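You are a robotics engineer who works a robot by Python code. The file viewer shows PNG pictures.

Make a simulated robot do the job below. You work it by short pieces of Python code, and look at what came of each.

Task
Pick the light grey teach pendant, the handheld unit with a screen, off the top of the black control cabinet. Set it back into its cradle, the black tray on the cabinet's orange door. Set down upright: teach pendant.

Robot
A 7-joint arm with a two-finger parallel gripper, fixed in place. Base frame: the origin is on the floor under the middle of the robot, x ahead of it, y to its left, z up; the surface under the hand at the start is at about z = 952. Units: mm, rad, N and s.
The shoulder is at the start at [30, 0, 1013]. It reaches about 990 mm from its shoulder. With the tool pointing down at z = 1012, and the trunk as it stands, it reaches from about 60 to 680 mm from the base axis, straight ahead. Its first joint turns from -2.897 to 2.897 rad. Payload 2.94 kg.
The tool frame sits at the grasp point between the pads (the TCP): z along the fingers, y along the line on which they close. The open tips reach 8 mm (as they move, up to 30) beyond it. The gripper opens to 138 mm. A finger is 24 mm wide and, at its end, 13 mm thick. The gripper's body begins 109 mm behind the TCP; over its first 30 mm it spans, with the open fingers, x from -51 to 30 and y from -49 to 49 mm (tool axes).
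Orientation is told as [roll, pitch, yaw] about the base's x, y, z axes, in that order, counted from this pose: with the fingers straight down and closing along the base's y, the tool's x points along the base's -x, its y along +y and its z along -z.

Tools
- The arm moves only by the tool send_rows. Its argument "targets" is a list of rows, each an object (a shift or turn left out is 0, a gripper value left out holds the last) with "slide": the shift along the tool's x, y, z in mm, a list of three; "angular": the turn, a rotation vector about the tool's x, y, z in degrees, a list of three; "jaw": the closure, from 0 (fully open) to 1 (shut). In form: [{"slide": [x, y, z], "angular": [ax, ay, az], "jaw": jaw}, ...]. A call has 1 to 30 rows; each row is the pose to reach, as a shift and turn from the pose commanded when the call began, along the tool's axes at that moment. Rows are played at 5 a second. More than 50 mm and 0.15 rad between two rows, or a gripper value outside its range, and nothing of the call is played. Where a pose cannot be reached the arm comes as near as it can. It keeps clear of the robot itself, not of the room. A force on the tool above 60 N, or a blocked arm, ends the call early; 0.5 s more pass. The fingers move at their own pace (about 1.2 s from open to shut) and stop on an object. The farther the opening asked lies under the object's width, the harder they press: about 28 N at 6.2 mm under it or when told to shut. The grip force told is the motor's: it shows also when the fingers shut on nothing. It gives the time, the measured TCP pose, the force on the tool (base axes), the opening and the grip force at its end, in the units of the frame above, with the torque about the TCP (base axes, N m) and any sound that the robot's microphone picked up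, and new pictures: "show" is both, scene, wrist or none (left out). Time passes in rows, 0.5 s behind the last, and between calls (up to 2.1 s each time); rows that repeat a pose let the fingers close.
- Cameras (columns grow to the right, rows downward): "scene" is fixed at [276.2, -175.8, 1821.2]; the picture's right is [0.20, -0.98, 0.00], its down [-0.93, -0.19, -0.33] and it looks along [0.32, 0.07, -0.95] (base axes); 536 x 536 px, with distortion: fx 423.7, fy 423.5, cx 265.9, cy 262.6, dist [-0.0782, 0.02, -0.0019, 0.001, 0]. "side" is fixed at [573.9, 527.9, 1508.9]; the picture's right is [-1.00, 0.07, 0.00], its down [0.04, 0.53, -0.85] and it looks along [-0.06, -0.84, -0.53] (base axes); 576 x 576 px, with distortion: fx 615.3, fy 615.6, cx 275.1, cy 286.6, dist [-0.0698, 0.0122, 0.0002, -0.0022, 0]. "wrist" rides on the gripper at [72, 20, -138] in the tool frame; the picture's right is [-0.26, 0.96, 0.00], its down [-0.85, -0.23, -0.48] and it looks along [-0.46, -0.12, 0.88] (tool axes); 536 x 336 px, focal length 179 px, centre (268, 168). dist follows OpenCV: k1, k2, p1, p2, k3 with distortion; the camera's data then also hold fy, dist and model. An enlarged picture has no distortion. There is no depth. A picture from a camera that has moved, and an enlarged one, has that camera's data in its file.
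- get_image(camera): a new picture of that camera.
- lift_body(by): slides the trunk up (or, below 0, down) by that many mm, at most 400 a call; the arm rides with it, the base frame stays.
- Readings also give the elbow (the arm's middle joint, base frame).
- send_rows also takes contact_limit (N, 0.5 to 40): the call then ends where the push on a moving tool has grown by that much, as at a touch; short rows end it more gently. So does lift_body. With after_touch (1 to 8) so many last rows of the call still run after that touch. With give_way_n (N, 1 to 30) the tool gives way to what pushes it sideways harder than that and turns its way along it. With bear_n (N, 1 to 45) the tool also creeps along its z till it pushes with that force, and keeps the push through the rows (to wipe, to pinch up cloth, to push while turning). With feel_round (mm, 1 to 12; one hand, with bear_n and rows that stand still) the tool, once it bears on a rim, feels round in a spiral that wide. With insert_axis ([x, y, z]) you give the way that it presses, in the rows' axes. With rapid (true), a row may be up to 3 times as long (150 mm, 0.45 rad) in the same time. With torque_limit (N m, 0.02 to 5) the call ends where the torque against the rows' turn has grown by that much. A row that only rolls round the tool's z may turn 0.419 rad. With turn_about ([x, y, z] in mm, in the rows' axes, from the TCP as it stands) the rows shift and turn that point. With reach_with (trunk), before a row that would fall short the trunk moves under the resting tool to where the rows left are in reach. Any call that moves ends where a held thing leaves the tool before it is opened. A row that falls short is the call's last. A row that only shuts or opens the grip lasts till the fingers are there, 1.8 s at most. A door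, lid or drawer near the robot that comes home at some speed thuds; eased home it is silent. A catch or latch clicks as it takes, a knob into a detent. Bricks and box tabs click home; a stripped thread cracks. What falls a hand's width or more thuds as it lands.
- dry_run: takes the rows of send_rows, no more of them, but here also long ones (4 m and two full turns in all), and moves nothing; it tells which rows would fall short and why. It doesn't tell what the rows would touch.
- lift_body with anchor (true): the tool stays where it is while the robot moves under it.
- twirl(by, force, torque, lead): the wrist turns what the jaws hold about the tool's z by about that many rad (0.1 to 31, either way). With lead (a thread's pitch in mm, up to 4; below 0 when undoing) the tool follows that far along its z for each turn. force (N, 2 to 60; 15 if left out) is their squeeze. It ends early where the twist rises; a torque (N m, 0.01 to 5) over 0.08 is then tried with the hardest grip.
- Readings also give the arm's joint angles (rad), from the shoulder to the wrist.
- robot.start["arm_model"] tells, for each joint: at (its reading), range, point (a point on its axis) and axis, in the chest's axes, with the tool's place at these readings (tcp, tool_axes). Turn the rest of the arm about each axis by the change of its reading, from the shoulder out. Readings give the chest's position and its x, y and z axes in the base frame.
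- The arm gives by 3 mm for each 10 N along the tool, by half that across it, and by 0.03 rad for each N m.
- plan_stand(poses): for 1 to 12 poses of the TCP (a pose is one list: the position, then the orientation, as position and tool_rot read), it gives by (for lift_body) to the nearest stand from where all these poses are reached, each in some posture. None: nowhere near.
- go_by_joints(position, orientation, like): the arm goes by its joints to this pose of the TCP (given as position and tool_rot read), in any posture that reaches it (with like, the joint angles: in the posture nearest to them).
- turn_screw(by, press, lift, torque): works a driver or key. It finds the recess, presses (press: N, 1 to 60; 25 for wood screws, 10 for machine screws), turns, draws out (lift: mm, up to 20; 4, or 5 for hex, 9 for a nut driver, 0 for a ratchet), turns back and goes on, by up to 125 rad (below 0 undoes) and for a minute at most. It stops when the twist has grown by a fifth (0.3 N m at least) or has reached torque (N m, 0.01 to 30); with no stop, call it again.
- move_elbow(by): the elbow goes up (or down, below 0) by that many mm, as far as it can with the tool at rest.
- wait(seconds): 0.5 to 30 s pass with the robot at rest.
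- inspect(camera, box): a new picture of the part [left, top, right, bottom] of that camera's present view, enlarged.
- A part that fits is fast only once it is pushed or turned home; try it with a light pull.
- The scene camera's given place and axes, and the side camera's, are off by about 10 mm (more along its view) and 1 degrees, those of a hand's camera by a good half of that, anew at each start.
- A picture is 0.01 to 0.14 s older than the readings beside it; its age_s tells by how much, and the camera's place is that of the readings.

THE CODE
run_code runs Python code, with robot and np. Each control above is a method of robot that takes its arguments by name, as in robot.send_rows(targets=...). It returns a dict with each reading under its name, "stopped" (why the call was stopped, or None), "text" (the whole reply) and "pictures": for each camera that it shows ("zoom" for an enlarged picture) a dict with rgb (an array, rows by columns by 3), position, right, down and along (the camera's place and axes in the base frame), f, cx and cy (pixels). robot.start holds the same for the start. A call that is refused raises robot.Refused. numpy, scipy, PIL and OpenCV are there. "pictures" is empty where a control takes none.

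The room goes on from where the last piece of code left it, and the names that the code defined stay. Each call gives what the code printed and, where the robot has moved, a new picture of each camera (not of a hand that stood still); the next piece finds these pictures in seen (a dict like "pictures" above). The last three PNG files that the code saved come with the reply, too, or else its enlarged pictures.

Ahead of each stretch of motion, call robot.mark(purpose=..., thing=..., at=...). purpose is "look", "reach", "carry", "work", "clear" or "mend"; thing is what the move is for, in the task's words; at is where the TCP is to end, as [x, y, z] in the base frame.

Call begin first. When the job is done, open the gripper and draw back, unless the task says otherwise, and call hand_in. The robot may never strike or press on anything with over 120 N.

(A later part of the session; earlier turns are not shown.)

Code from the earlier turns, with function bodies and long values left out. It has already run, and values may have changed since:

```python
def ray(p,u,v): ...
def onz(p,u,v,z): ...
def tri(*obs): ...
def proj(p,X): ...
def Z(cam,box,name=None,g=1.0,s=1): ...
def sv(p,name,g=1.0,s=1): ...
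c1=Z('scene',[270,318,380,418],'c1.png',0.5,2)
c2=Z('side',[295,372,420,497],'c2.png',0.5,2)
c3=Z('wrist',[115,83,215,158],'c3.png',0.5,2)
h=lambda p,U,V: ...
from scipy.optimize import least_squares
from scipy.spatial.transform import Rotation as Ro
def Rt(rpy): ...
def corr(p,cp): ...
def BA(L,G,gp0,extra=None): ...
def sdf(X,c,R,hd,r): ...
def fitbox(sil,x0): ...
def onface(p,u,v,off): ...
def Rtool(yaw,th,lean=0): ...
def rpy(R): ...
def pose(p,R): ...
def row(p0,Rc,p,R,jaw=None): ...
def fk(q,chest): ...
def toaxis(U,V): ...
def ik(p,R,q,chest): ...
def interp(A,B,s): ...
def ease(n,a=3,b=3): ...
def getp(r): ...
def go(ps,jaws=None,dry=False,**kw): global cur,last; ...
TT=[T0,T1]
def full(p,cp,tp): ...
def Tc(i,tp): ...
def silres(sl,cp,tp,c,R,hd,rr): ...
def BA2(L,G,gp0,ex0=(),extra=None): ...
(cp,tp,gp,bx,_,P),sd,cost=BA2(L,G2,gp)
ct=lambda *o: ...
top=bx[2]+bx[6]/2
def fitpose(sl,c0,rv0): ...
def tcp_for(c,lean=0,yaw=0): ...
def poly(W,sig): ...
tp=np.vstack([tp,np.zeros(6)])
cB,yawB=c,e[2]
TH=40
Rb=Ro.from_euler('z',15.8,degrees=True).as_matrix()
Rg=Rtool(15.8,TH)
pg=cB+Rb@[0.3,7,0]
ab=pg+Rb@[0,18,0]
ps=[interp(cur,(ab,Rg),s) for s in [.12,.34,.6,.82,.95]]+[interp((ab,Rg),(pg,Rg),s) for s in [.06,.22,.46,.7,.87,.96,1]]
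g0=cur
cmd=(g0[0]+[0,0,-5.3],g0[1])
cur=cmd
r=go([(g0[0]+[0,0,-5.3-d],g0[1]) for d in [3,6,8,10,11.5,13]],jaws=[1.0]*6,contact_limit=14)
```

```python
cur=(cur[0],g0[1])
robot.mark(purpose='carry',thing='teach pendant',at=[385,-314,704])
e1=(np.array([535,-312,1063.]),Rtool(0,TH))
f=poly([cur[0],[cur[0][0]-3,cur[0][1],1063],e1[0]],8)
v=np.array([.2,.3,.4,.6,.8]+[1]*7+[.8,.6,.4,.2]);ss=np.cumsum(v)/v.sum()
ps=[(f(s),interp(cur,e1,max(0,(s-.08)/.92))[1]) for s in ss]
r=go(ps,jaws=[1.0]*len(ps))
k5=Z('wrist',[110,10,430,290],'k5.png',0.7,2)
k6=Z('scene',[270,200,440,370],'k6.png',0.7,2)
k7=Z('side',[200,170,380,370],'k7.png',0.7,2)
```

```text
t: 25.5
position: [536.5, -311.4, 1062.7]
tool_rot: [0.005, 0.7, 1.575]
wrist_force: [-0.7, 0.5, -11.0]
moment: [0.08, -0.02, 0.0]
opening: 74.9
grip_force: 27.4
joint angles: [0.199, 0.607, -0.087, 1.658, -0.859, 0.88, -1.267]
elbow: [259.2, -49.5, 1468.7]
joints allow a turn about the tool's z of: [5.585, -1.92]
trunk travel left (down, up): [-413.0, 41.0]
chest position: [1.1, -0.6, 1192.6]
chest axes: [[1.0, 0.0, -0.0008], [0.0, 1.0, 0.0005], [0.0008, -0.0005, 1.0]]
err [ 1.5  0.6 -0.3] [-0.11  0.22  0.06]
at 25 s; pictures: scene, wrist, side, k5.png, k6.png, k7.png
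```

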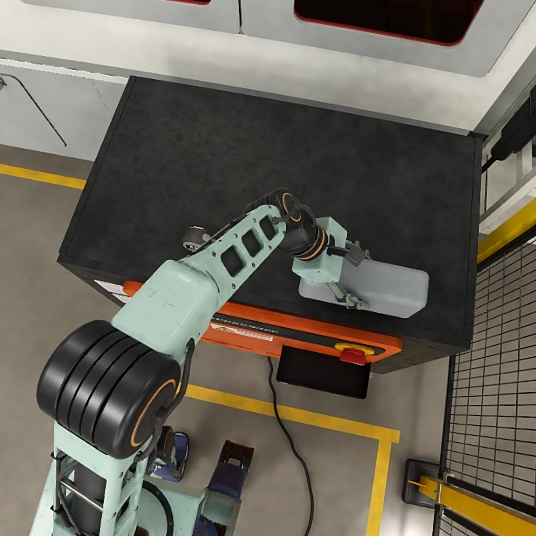

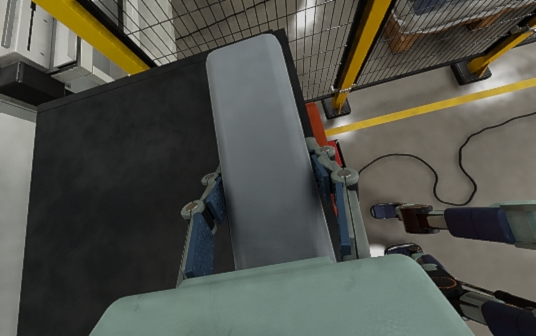

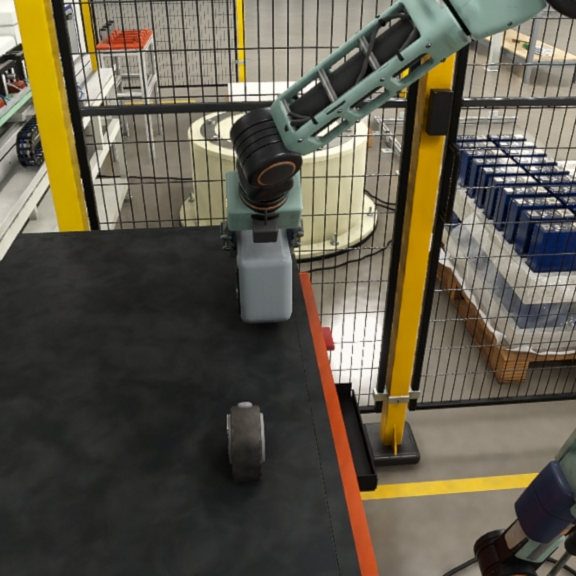

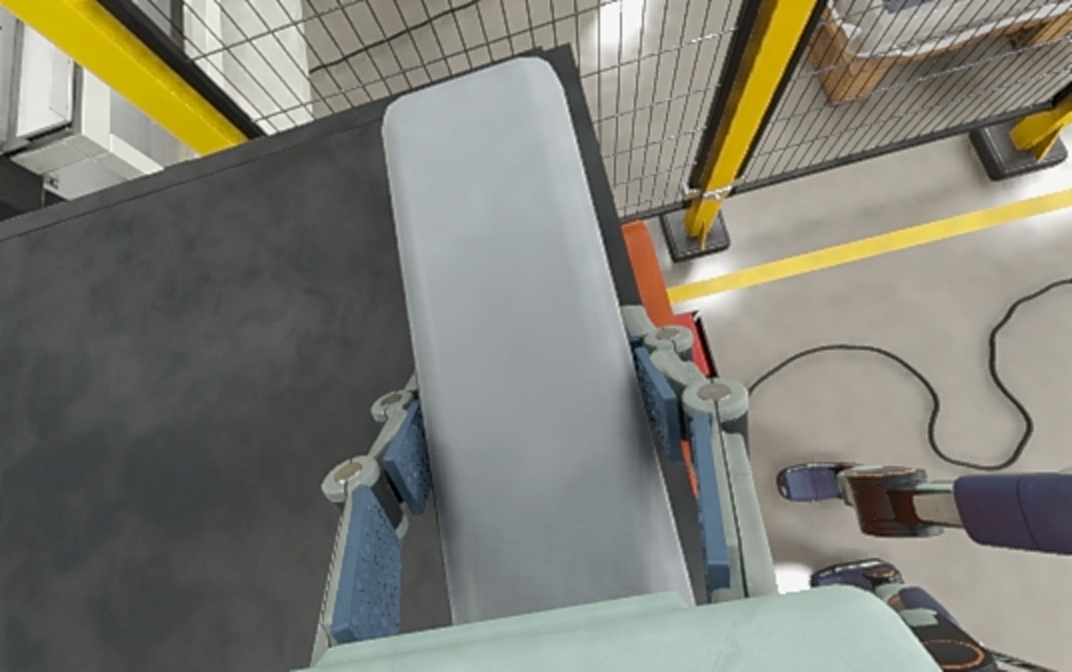

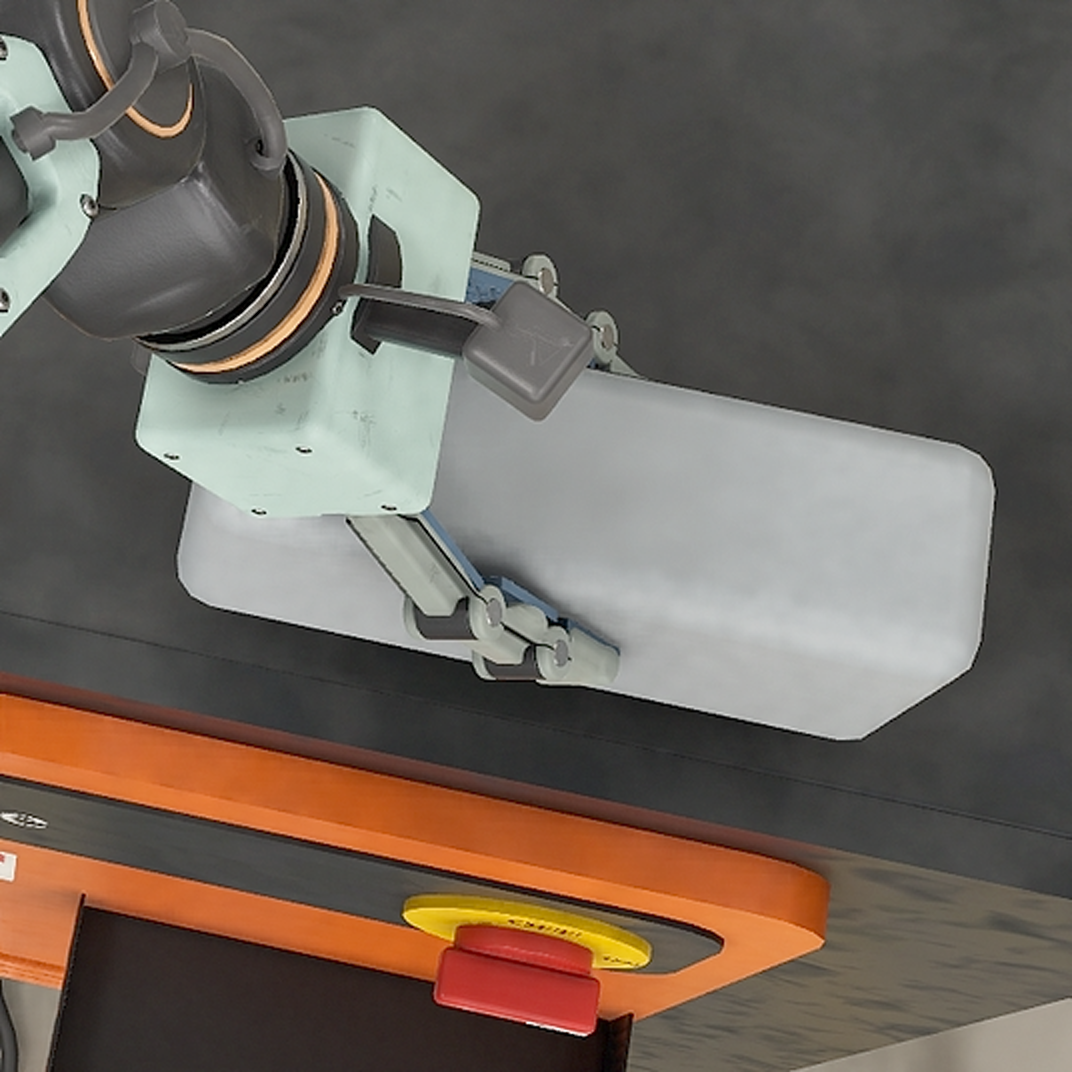

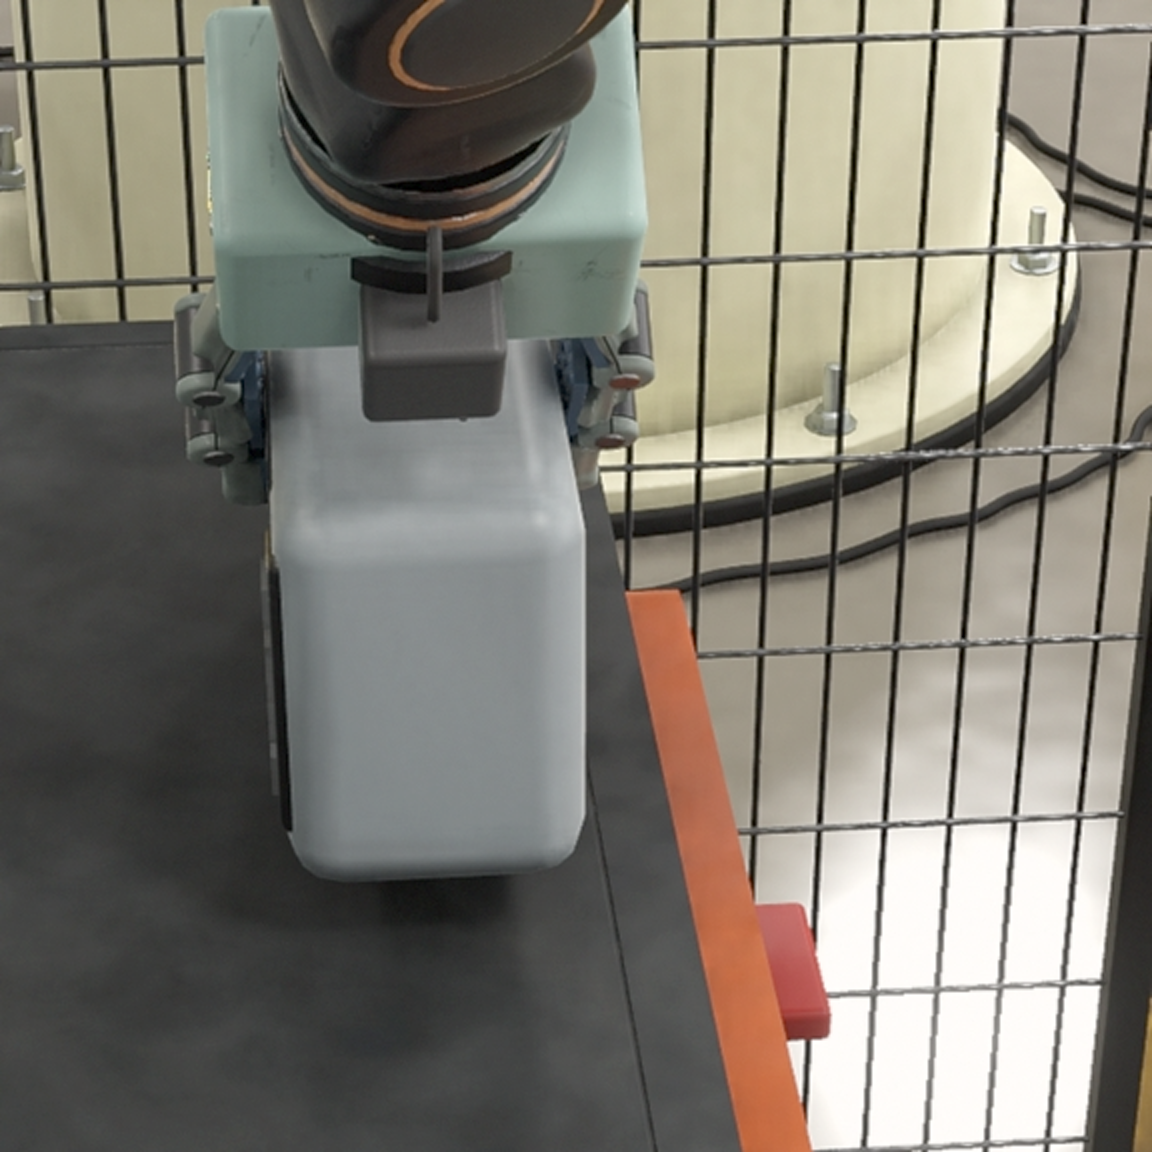

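```python
k5['cam']=2;k6['cam']=0;k7['cam']=1
TT.append(cur);k5['ti']=4;tp=np.vstack([tp,np.zeros(6)])
sil5=[(k5,[(405,96),(517,57),(543,58),(558,74),(566,98),(620,305),(691,600),(452,620),(416,370),(383,130),(388,106)]),
(k6,[(640,378),(800,412),(956,445),(984,461),(996,490),(981,640),(972,667),(915,704),(862,739),(835,739),(640,697),(400,645),(215,606),(190,594),(177,570),(190,500)]),
(k7,[(585,520),(585,815),(575,852),(545,873),(335,881),(305,870),(293,845),(562,410)])]
c,R=fitpose(sil5,cur[0]+[0,-6,-22],[0,0,0])
print(c,Ro.from_matrix(R).as_euler('xyz',degrees=True),'TCP in pendant',(cur[0]-c)@R)
Hc=cur[1].T@(c-cur[0]);HR=cur[1].T@R
assert np.linalg.norm((cur[0]-c)@R-[0,6,22])<4
end=tcp_for([384,-320.3,676+55],3);print(end[0])
y=end[0][1]
arc=[[433-90*np.sin(a),y,973+90*np.cos(a)] for a in np.linspace(0,np.pi/2,12)]
f=poly([cur[0]]+arc+[[343,y,789],end[0]],10)
v=np.array([.2,.4,.6,.8]+[1]*18+[.9,.8,.7,.6,.55,.5,.35,.2]);ss=np.cumsum(v)/v.sum()
ps=[(f(s),interp(cur,end,np.clip((s-.25)/.5,0,1))[1]) for s in ss]
robot.mark(purpose='carry',thing='teach pendant',at=[385,-314,704])
r=go(ps,jaws=[1.0]*len(ps))
m1=Z('wrist',[170,15,380,155],'m1.png',0.5,2)
m2=Z('scene',[268,310,393,430],'m2.png',0.5,2)
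m3=Z('side',[290,325,465,500],'m3.png',0.5,2)
```

```text
[-0.8  0.   0.2  0.   0.2  0.6 -0.7  0.2  0.3 -0.2 -0.   0.4  0.1 -0.1 -0.1  0.2  0.1  0.2 -0.3  0.3 -0.4 -0.4 -0.5 -0.2 -0.3  0.1 -0.2  0.4  0.5
  0.7  0.5 -0.2  0.2 -1.  -0.3]
[ 536.391 -317.603 1040.182] [-0.235  0.209 -0.371] TCP in pendant [-0.013  6.111 22.543]
[ 382.807 -314.189  753.511]
t: 32.1
position: [381.8, -312.7, 753.3]
tool_rot: [-0.069, 0.694, 1.533]
wrist_force: [-0.1, 0.3, -11.2]
moment: [0.03, 0.03, 0.01]
opening: 74.9
grip_force: 28.1
joint angles: [0.265, 1.145, -0.124, 2.03, -2.054, 0.609, 0.204]
elbow: [356.2, -93.7, 1311.2]
joints allow a turn about the tool's z of: [4.014, -4.363]
trunk travel left (down, up): [-413.0, 41.0]
chest position: [1.1, -0.7, 1192.8]
chest axes: [[1.0, 0.0, -0.0007], [0.0, 1.0, 0.0005], [0.0007, -0.0005, 1.0]]
err [-1.   1.5 -0.2] [ 0.07 -0.05 -0.06]
at 32 s; pictures: scene, wrist, side, m1.png, m2.png, m3.png
```

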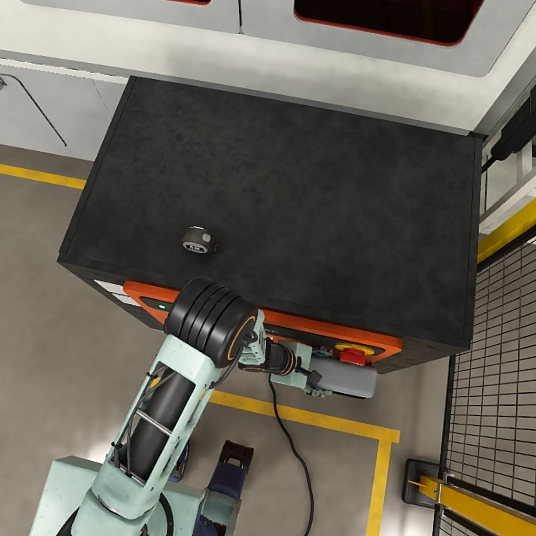

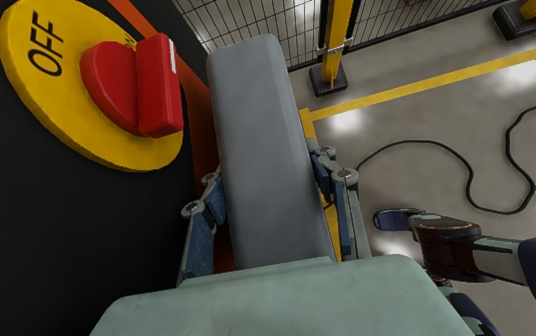

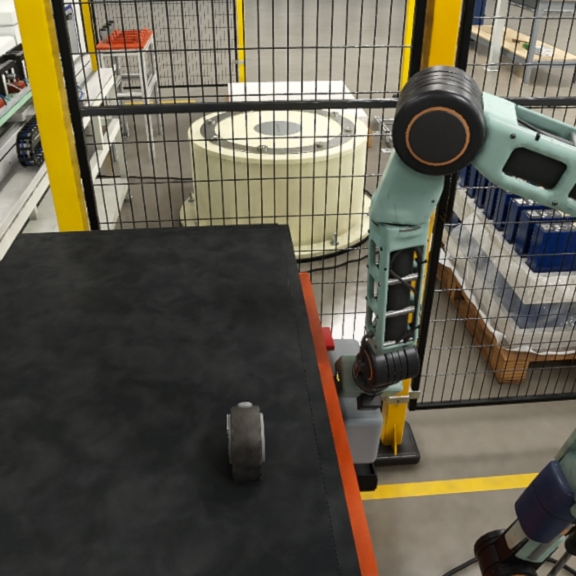

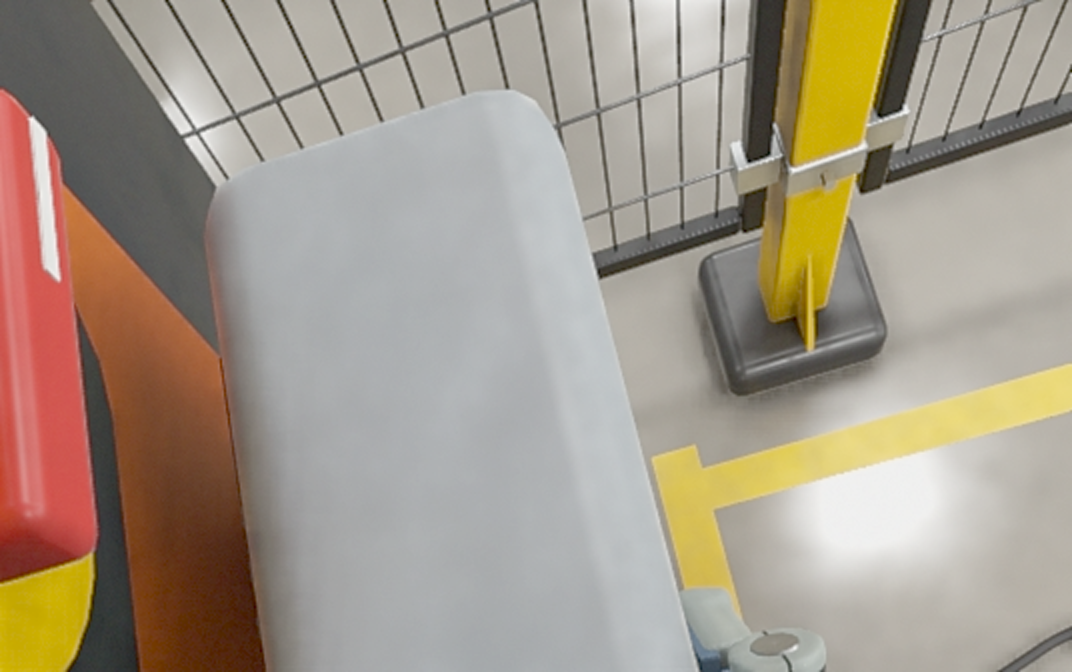

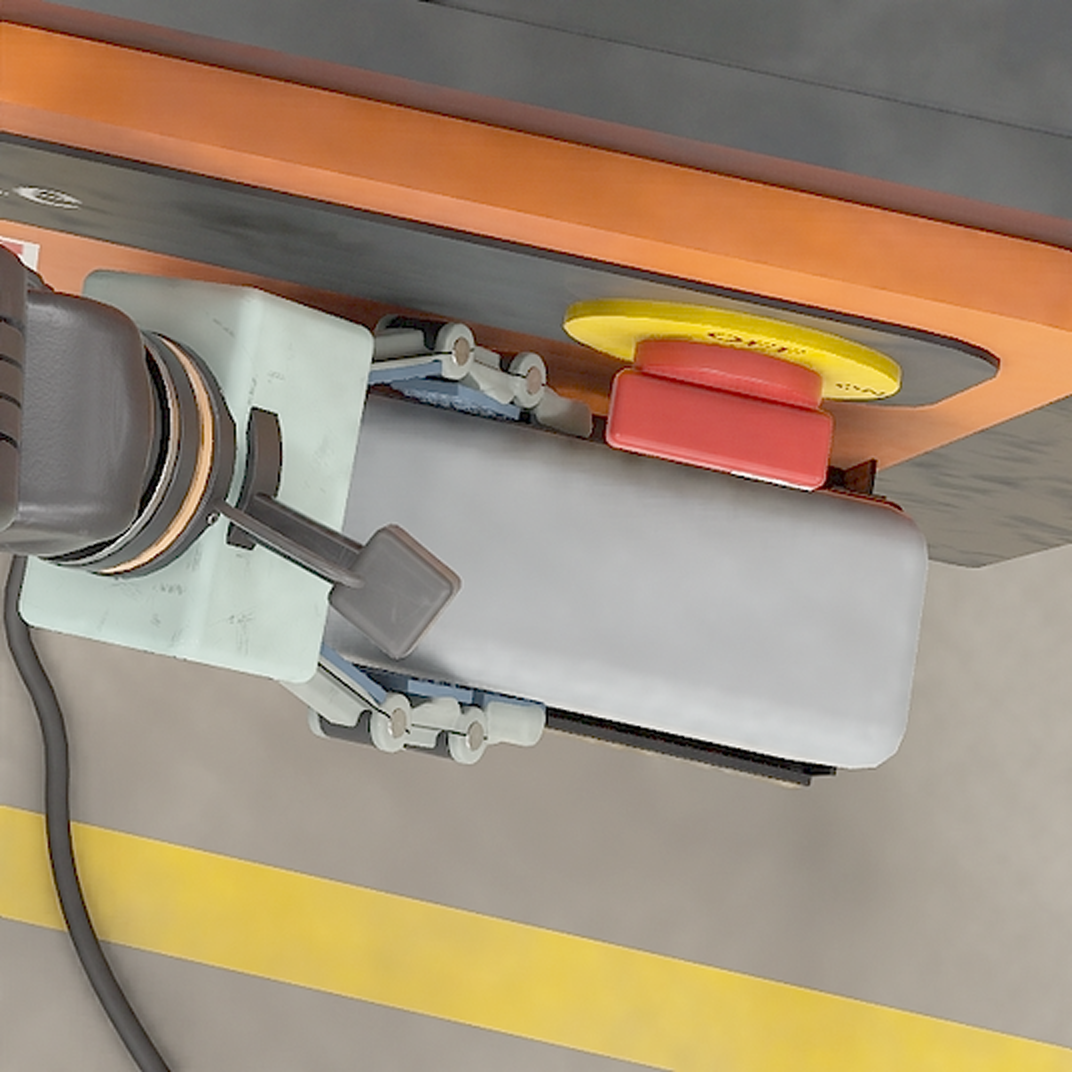

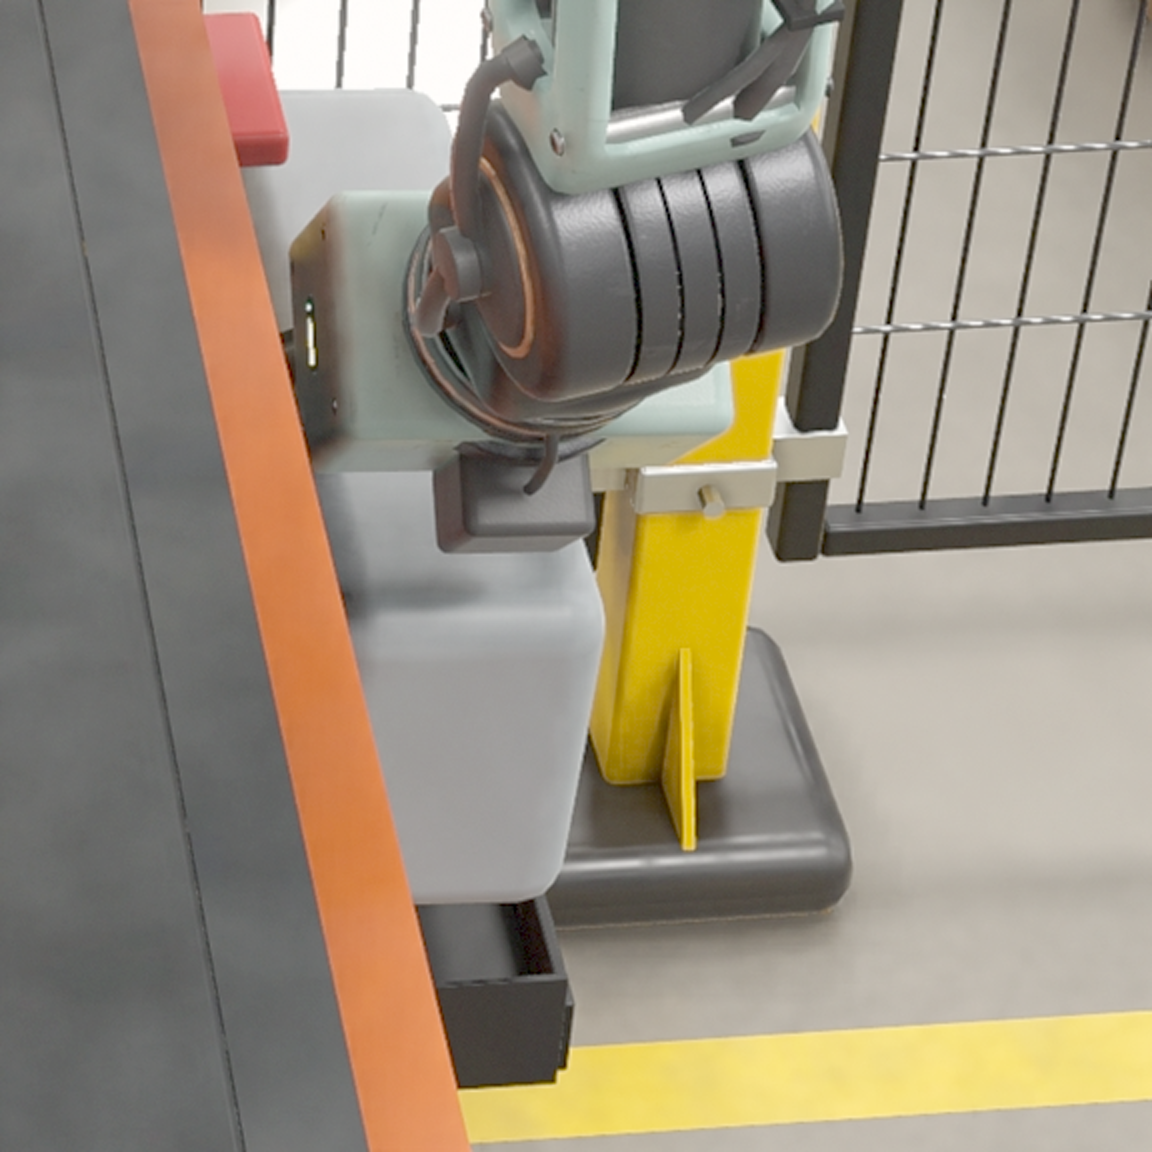

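```python
m1['cam']=2;m2['cam']=0;m3['cam']=1
TT.append(cur);m1['ti']=5;tp=np.vstack([tp,np.zeros(6)])
sil6=[(m2,[(600,441),(860,501),(898,510),(920,530),(927,560),(904,735),(893,756),(872,768),(838,767),(700,738),(560,707)]),
(m3,[(300,89),(405,89),(432,99),(447,120),(586,545),(604,620),(583,750),(559,872),(545,894),(515,903),(425,904)])]
cpred=cur[0]+cur[1]@Hc;Rp=cur[1]@HR;print('pred',cpred,Ro.from_matrix(Rp).as_euler('xyz',degrees=True))
print((np.array(silres(sil6,cp,tp,cpred,Rp,bx[4:7]/2,bx[7]))*.6).round(1))
s=least_squares(lambda x:silres(sil6,cp,tp,x,Rp,bx[4:7]/2,bx[7]),cpred,loss='soft_l1');print('shift only',s.x,s.x-cpred)
dvis=s.x-cpred
c,R=fitpose(sil6,cpred,Ro.from_matrix(Rp).as_rotvec());print(c,Ro.from_matrix(R).as_euler('xyz',degrees=True))
for sy,z,(U,V) in [(-1,-49.4,(462,350)),(-1,-9.6,(535,378)),(1,-49.4,(397,722)),(1,-9.6,(475,736))]:
    X=cur[0]+cur[1]@[13,sy*51.6,z];print(X.round(1),onz(*h(corr(m2,cp),U,V),X[2]).round(1))
F=lambda p:corr(p,cp)
print('lip top inner/outer',[onz(*h(F(c1),U,V),644.5).round(1) for U,V in [(68,644),(66,657),(903,830),(903,842)]],[onz(*h(F(c2),U,V),644.5).round(1) for U,V in [(522,157),(534,157),(731,935)]])
print('wall R',[onz(*h(F(c1),U,V),659.8).round(1) for U,V in [(928,829),(934,830)]],'wall L',[onz(*h(F(c1),U,V),659.8).round(1) for U,V in [(132,288),(126,287)]])
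print('floor',ct(h(c1,902,826),h(c2,508,214)),ct(h(c1,133,307),h(c3,858,305)))
m4=Z('wrist',[150,110,260,290],'m4.png',0.4,3)
```

```text
pred [ 383.005 -318.786  730.782] [ 0.066 -3.046 -0.063]
[ 1.3  0.5  0.7  0.6  0.1  0.4  0.  -0.6 -0.8 -1.1 -0.9  0.7  0.6 -0.4 -1.2  0.1 -1.  -0.8 -0.9 -0.5 -0.8 -1.1]
shift only [ 383.805 -318.966  731.423] [ 0.8   -0.179  0.64 ]
[ 0.4 -0.4 -0.2 -0.2 -0.3  0.2  0.2  0.   0.  -0.2 -0.   0.3  0.2 -0.2 -0.5  0.3 -0.5  0.  -0.   0.5  0.1 -0.2]
[ 383.816 -318.714  731.86 ] [ 0.485 -3.101 -0.056]
[ 430.7 -290.7  802.2] [ 432.5 -291.1  802.2]
[ 432.5 -316.2  771.7] [ 433.6 -316.9  771.7]
[ 327.7 -291.4  796.8] [ 328.2 -291.2  796.8]
[ 329.5 -316.9  766.2] [ 330.7 -317.1  766.2]
lip top inner/outer [array([ 348. , -200.3,  644.5]), array([ 344.4, -200.5,  644.5]), array([ 348.1, -439. ,  644.5]), array([ 345. , -439.4,  644.5])] [array([ 347.4, -439.7,  644.5]), array([ 344.7, -439.4,  644.5]), array([ 347.8, -212.1,  644.5])]
wall R [array([ 348.9, -442.4,  659.8]), array([ 349. , -444. ,  659.8])] wall L [array([ 447.7, -198. ,  659.8]), array([ 447.7, -196.3,  659.8])]
floor (array([ 349.7, -442.5,  625.1]), [0.7, 0.7]) (array([ 443.1, -199.5,  657.5]), [0.3, 0.3])
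at 32 s; pictures: m4.png
```

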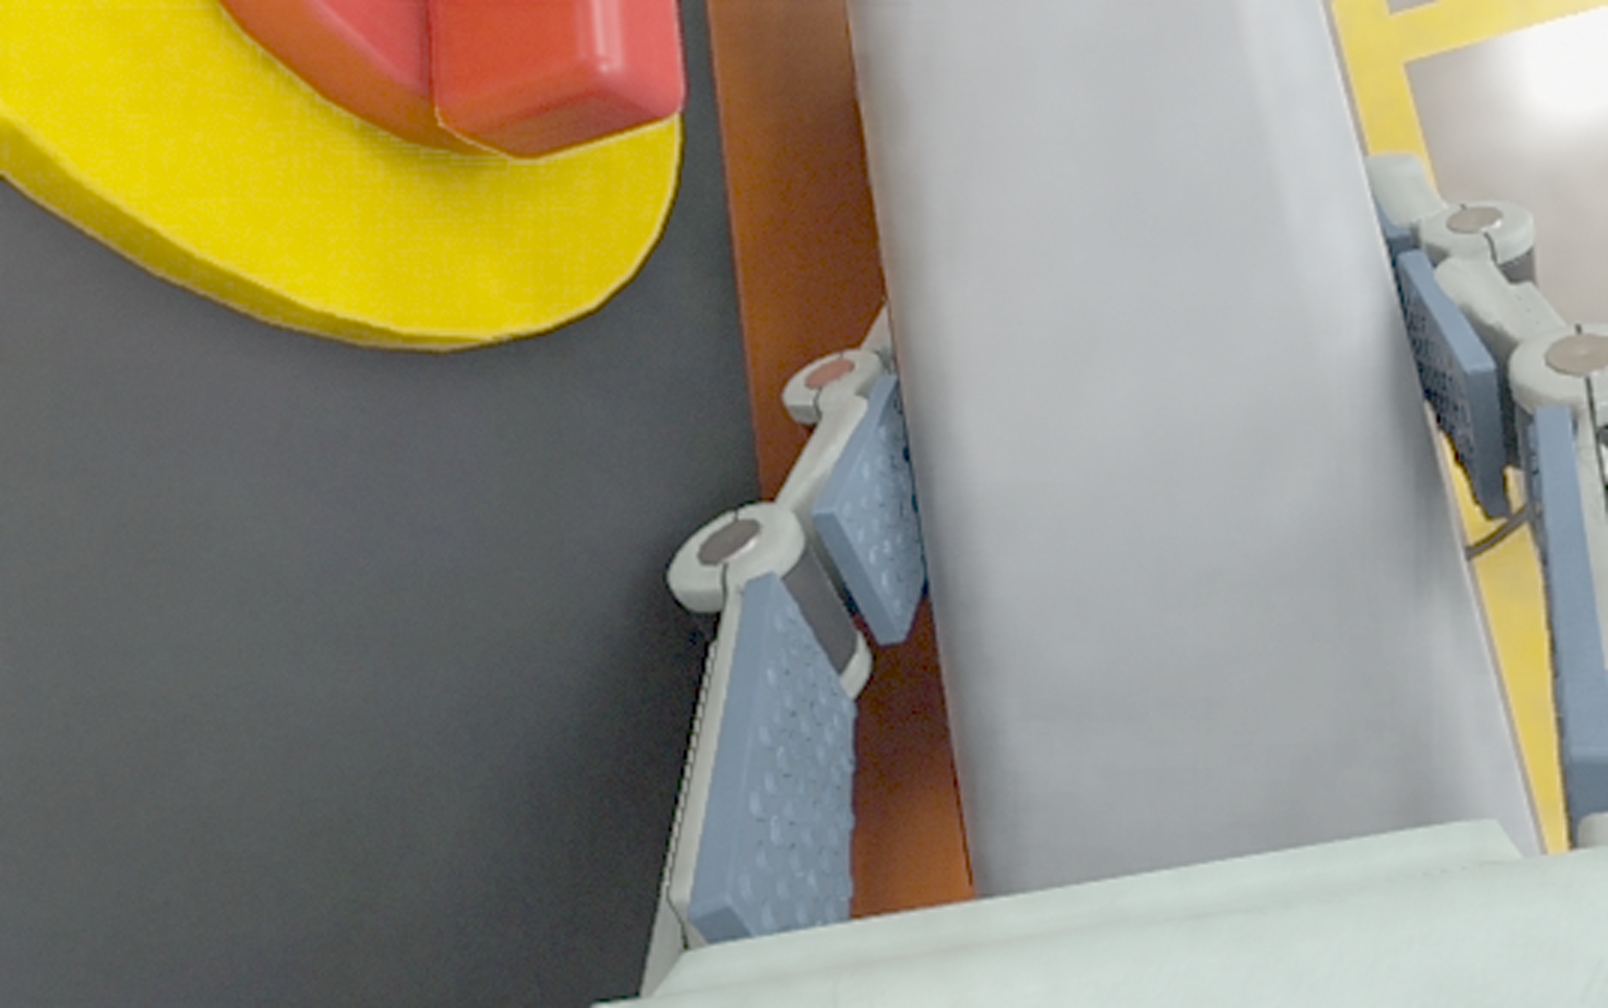

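```python
a0=cur
robot.mark(purpose='carry',thing='teach pendant',at=[383,-314,703])
dz=[4,9,14,19,24,29,34,38,41.5,44.5,47,49,51,53,55,57,59]
r=go([(a0[0]+np.array([1.2,-1.3,0])*min(1,d/12)+[0,0,-d],a0[1]) for d in dz],jaws=[1.0]*len(dz),contact_limit=7)
m5=Z('wrist',[110,10,430,290],'m5.png',0.5,2)
m6=Z('scene',[268,310,393,430],'m6.png',0.5,2)
m7=Z('side',[290,345,445,500],'m7.png',0.5,2)
```

```text
t: 35.4
position: [383.3, -313.8, 705.6]
tool_rot: [-0.066, 0.696, 1.533]
wrist_force: [0.0, -0.3, -9.0]
moment: [0.2, 0.09, 0.05]
opening: 74.9
grip_force: 27.4
joint angles: [0.278, 1.279, -0.108, 1.922, -2.075, 0.628, 0.239]
elbow: [370.1, -101.5, 1262.4]
joints allow a turn about the tool's z of: [3.84, -4.363]
trunk travel left (down, up): [-413.0, 40.0]
chest position: [1.0, -0.7, 1192.8]
chest axes: [[1.0, 0.0, -0.0006], [0.0, 1.0, 0.0005], [0.0006, -0.0005, 1.0]]
stopped in row 14: the force on the tool changed by as much as was asked; the commanded pose now lies on the row's line, as far along as the tool got
err [ 0.3  0.2 11.3] [-0.11  0.14 -0.11]
at 35 s; pictures: scene, wrist, side, m5.png, m6.png, m7.png
```

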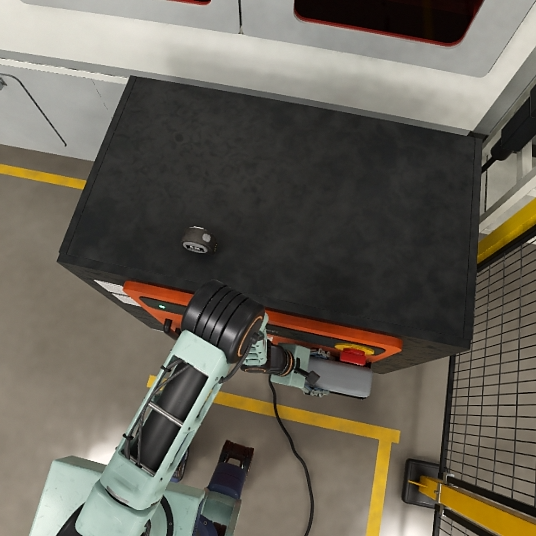

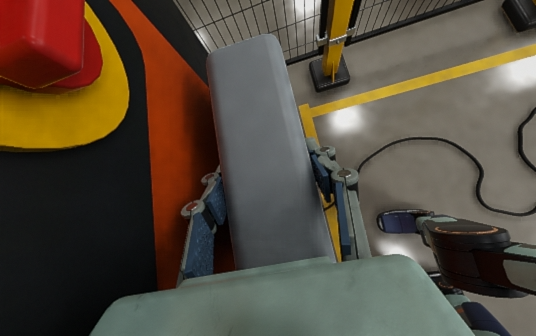

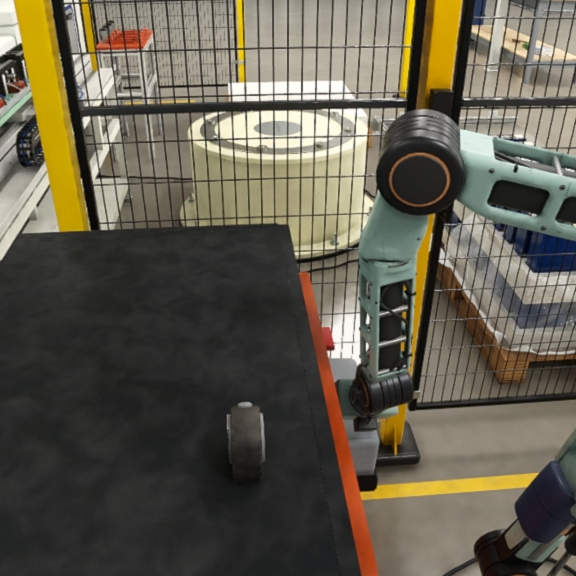

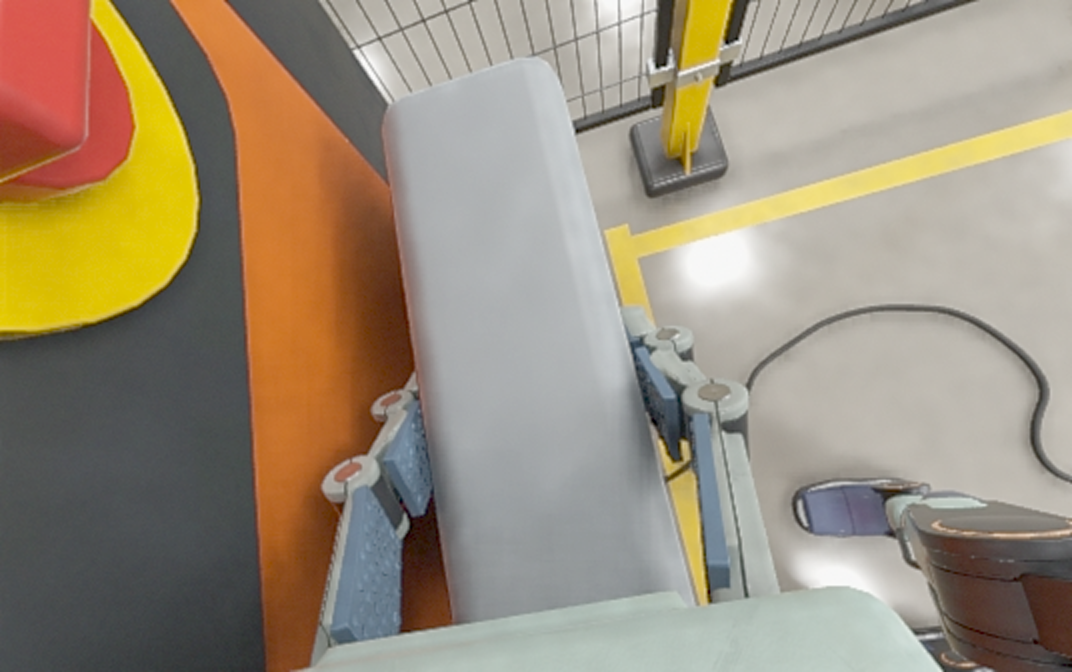

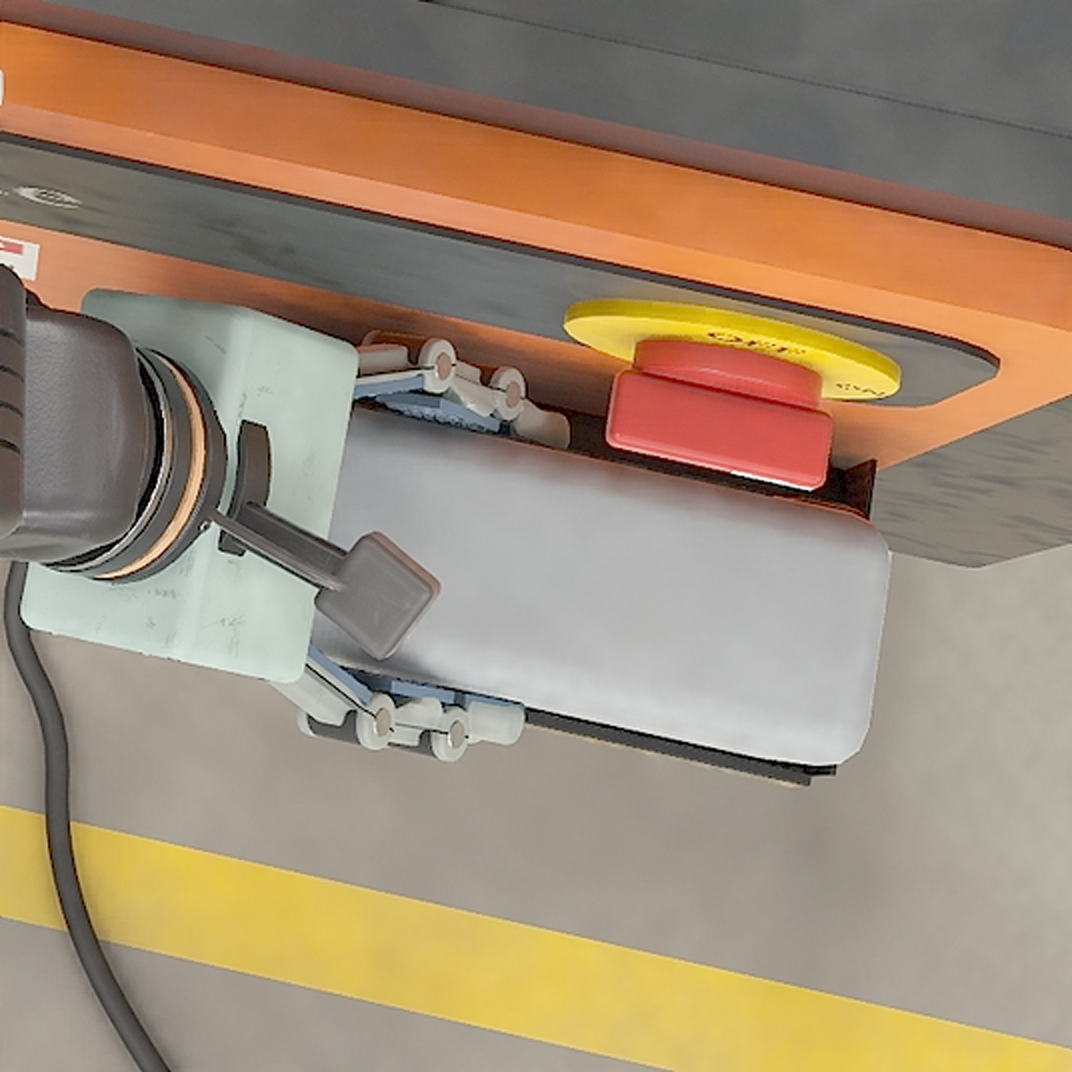

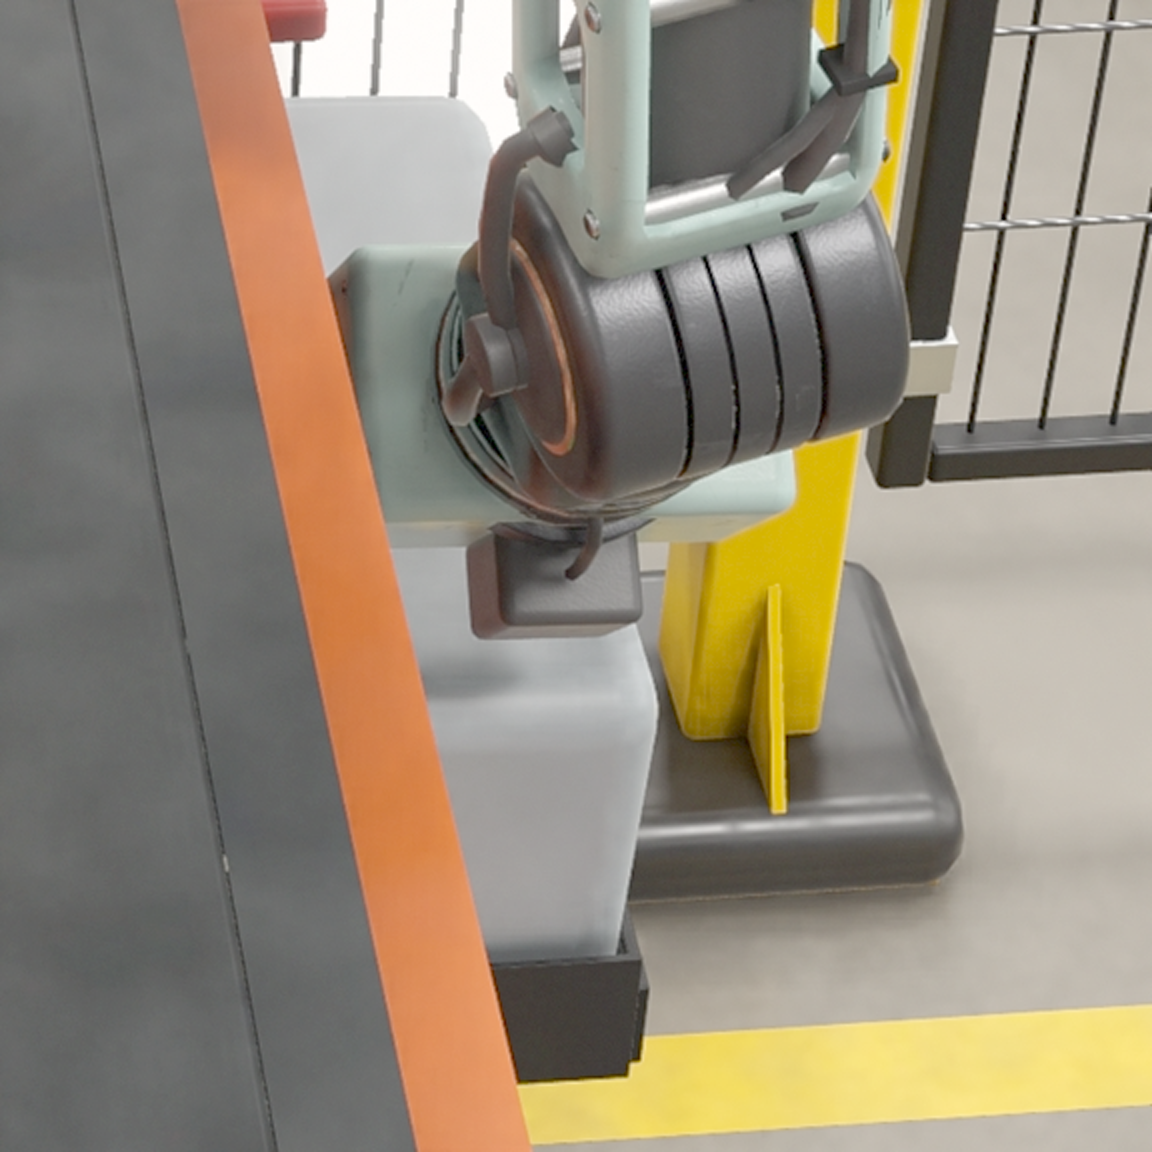

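```python
b0=cur
robot.mark(purpose='clear',thing='teach pendant',at=[320,-215,850])
r=go([(b0[0]+[0,0,-1.5],b0[1]),(b0[0]+[0,0,-3],b0[1]),(b0[0]+[0,0,-3],b0[1])],jaws=[1.0,0.41,0.41])
m5=Z('wrist',[110,10,430,290],'m5.png',0.5,2)
m6=Z('scene',[268,310,393,430],'m6.png',0.5,2)
```

```text
t: 36.5
position: [383.4, -312.3, 702.4]
tool_rot: [-0.072, 0.695, 1.527]
wrist_force: [-0.5, 1.8, 1.0]
moment: [-0.04, 0.03, -0.02]
opening: 81.5
grip_force: 0.1
joint angles: [0.281, 1.29, -0.106, 1.916, -2.086, 0.634, 0.251]
elbow: [369.6, -102.5, 1259.6]
joints allow a turn about the tool's z of: [3.84, -4.363]
trunk travel left (down, up): [-413.0, 40.0]
chest position: [-0.9, 0.6, 1193.3]
chest axes: [[1.0, 0.0, 0.0], [0.0, 1.0, 0.0], [0.0, 0.0, 1.0]]
err [ 0.1  1.5 -0.2] [ 0.05 -0.27 -0.12]
at 37 s; pictures: scene, wrist, side, m5.png, m6.png
```

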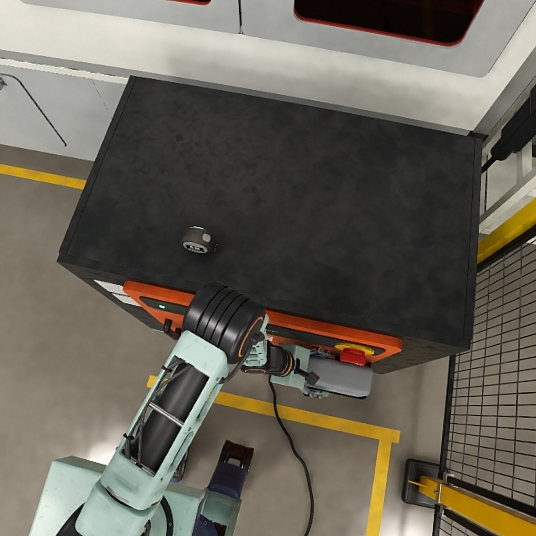

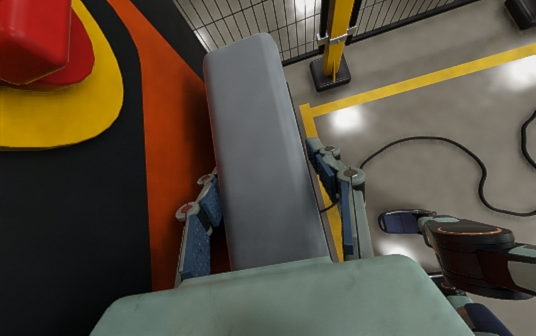

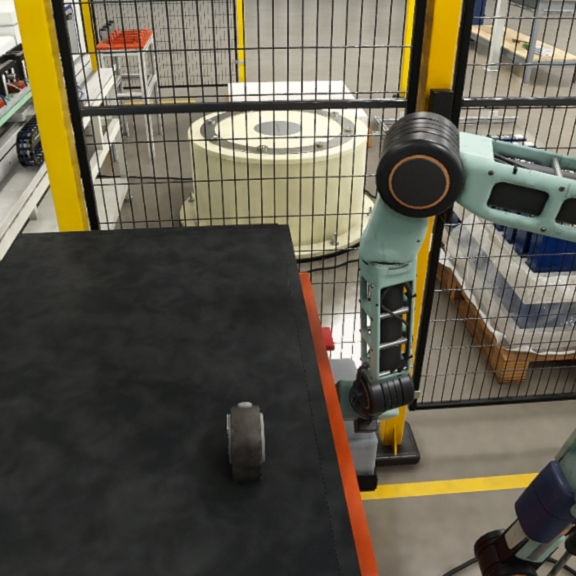

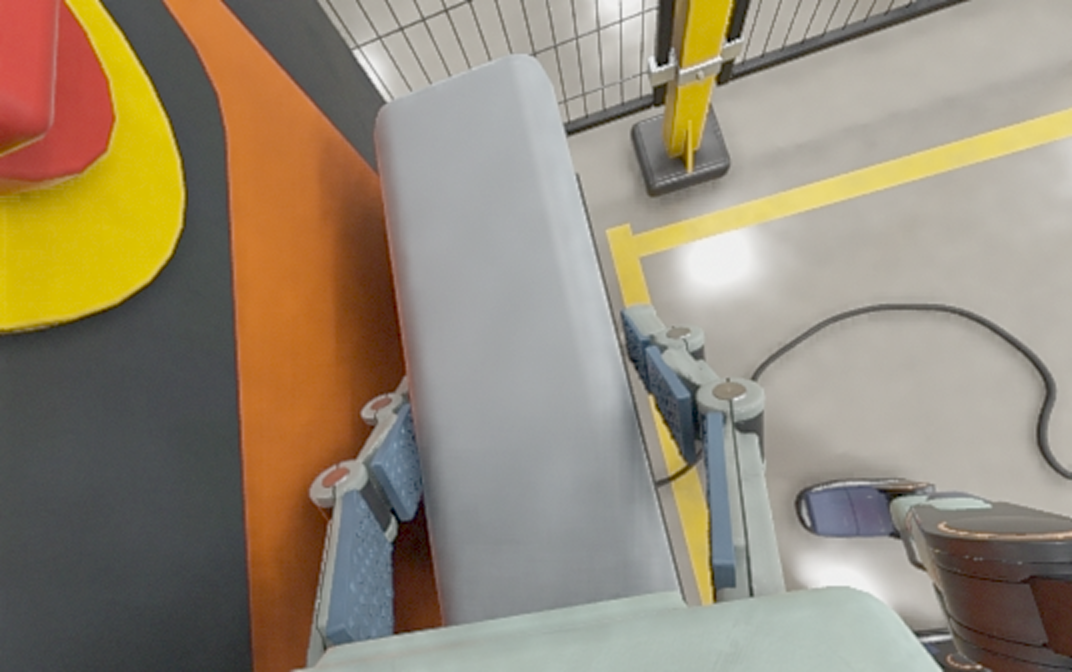

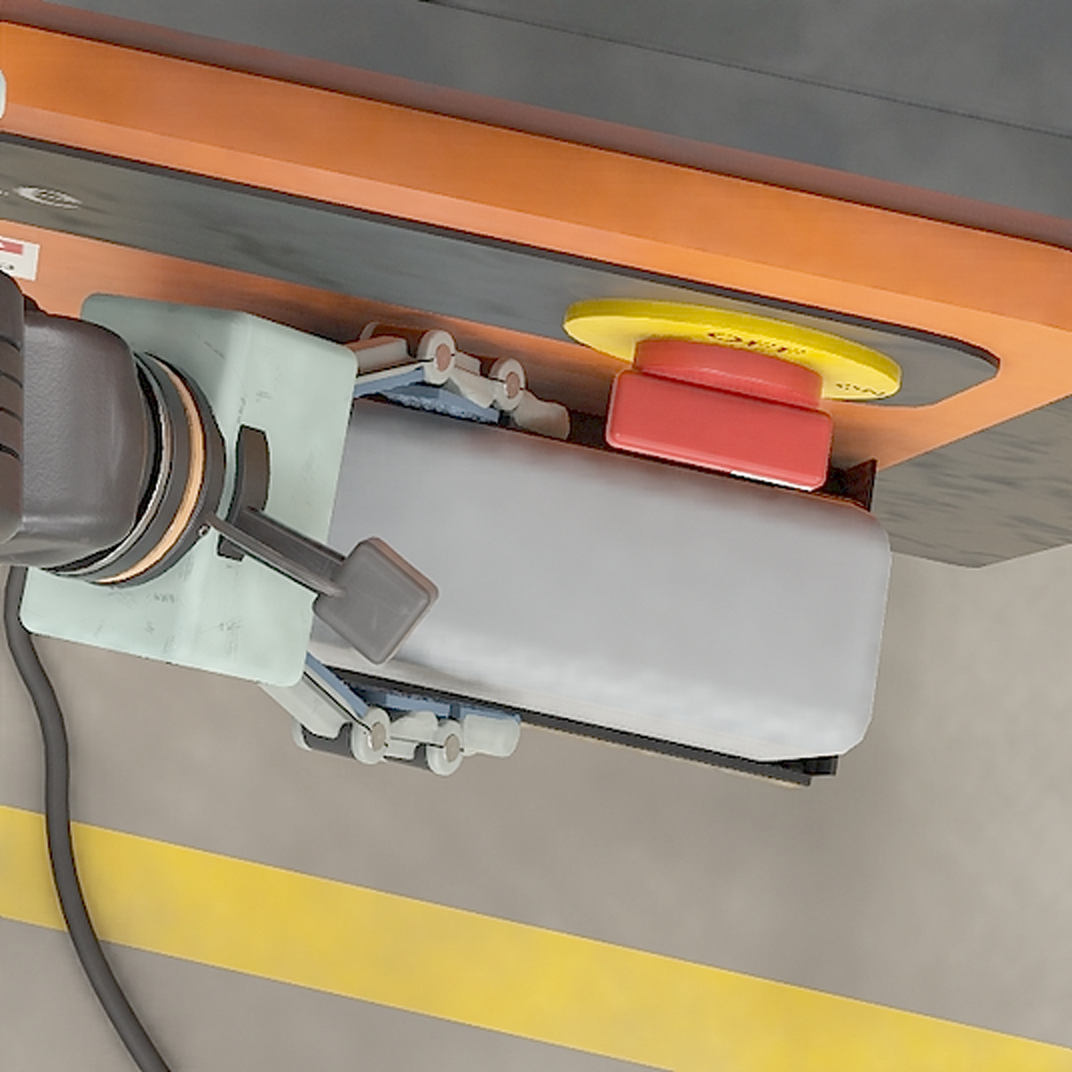

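```python
b1=cur
D=[(-.5,2,4),(-1,6,11),(-1.5,12,21),(-2,19,33),(-2.5,27,46),(-3.5,36,60),(-7,45,76),(-20,55,94),(-37,65,113),(-54,73,130),(-66,79,143),(-73,83,151),(-76,85,155)]
robot.mark(purpose='clear',thing='teach pendant',at=[float(a) for a in b1[0]+D[-1]])
r=go([(b1[0]+np.array(d),b1[1]) for d in D],jaws=[.41]*8+[.3,.17,.04,0,0])
m5=Z('wrist',[110,10,430,290],'m5.png',0.5,2)
m6=Z('scene',[268,310,393,430],'m6.png',0.5,2)
m7=Z('side',[290,345,445,500],'m7.png',0.5,2)
```

```text
t: 39.6
position: [308.1, -230.6, 856.9]
tool_rot: [-0.07, 0.691, 1.532]
wrist_force: [1.3, -0.1, -0.4]
moment: [0.01, 0.01, 0.0]
opening: 137.4
grip_force: 0.1
joint angles: [0.161, 0.806, -0.049, 2.468, -2.002, 0.707, 0.298]
elbow: [308.3, -46.9, 1416.5]
joints allow a turn about the tool's z of: [3.491, -4.363]
trunk travel left (down, up): [-413.0, 40.0]
chest position: [-0.9, 0.6, 1193.3]
chest axes: [[1.0, 0.0, 0.0], [0.0, 1.0, 0.0], [0.0, 0.0, 1.0]]
err [ 0.7 -3.3 -0.5] [0.23 0.08 0.21]
at 40 s; pictures: scene, wrist, side, m5.png, m6.png, m7.png
```

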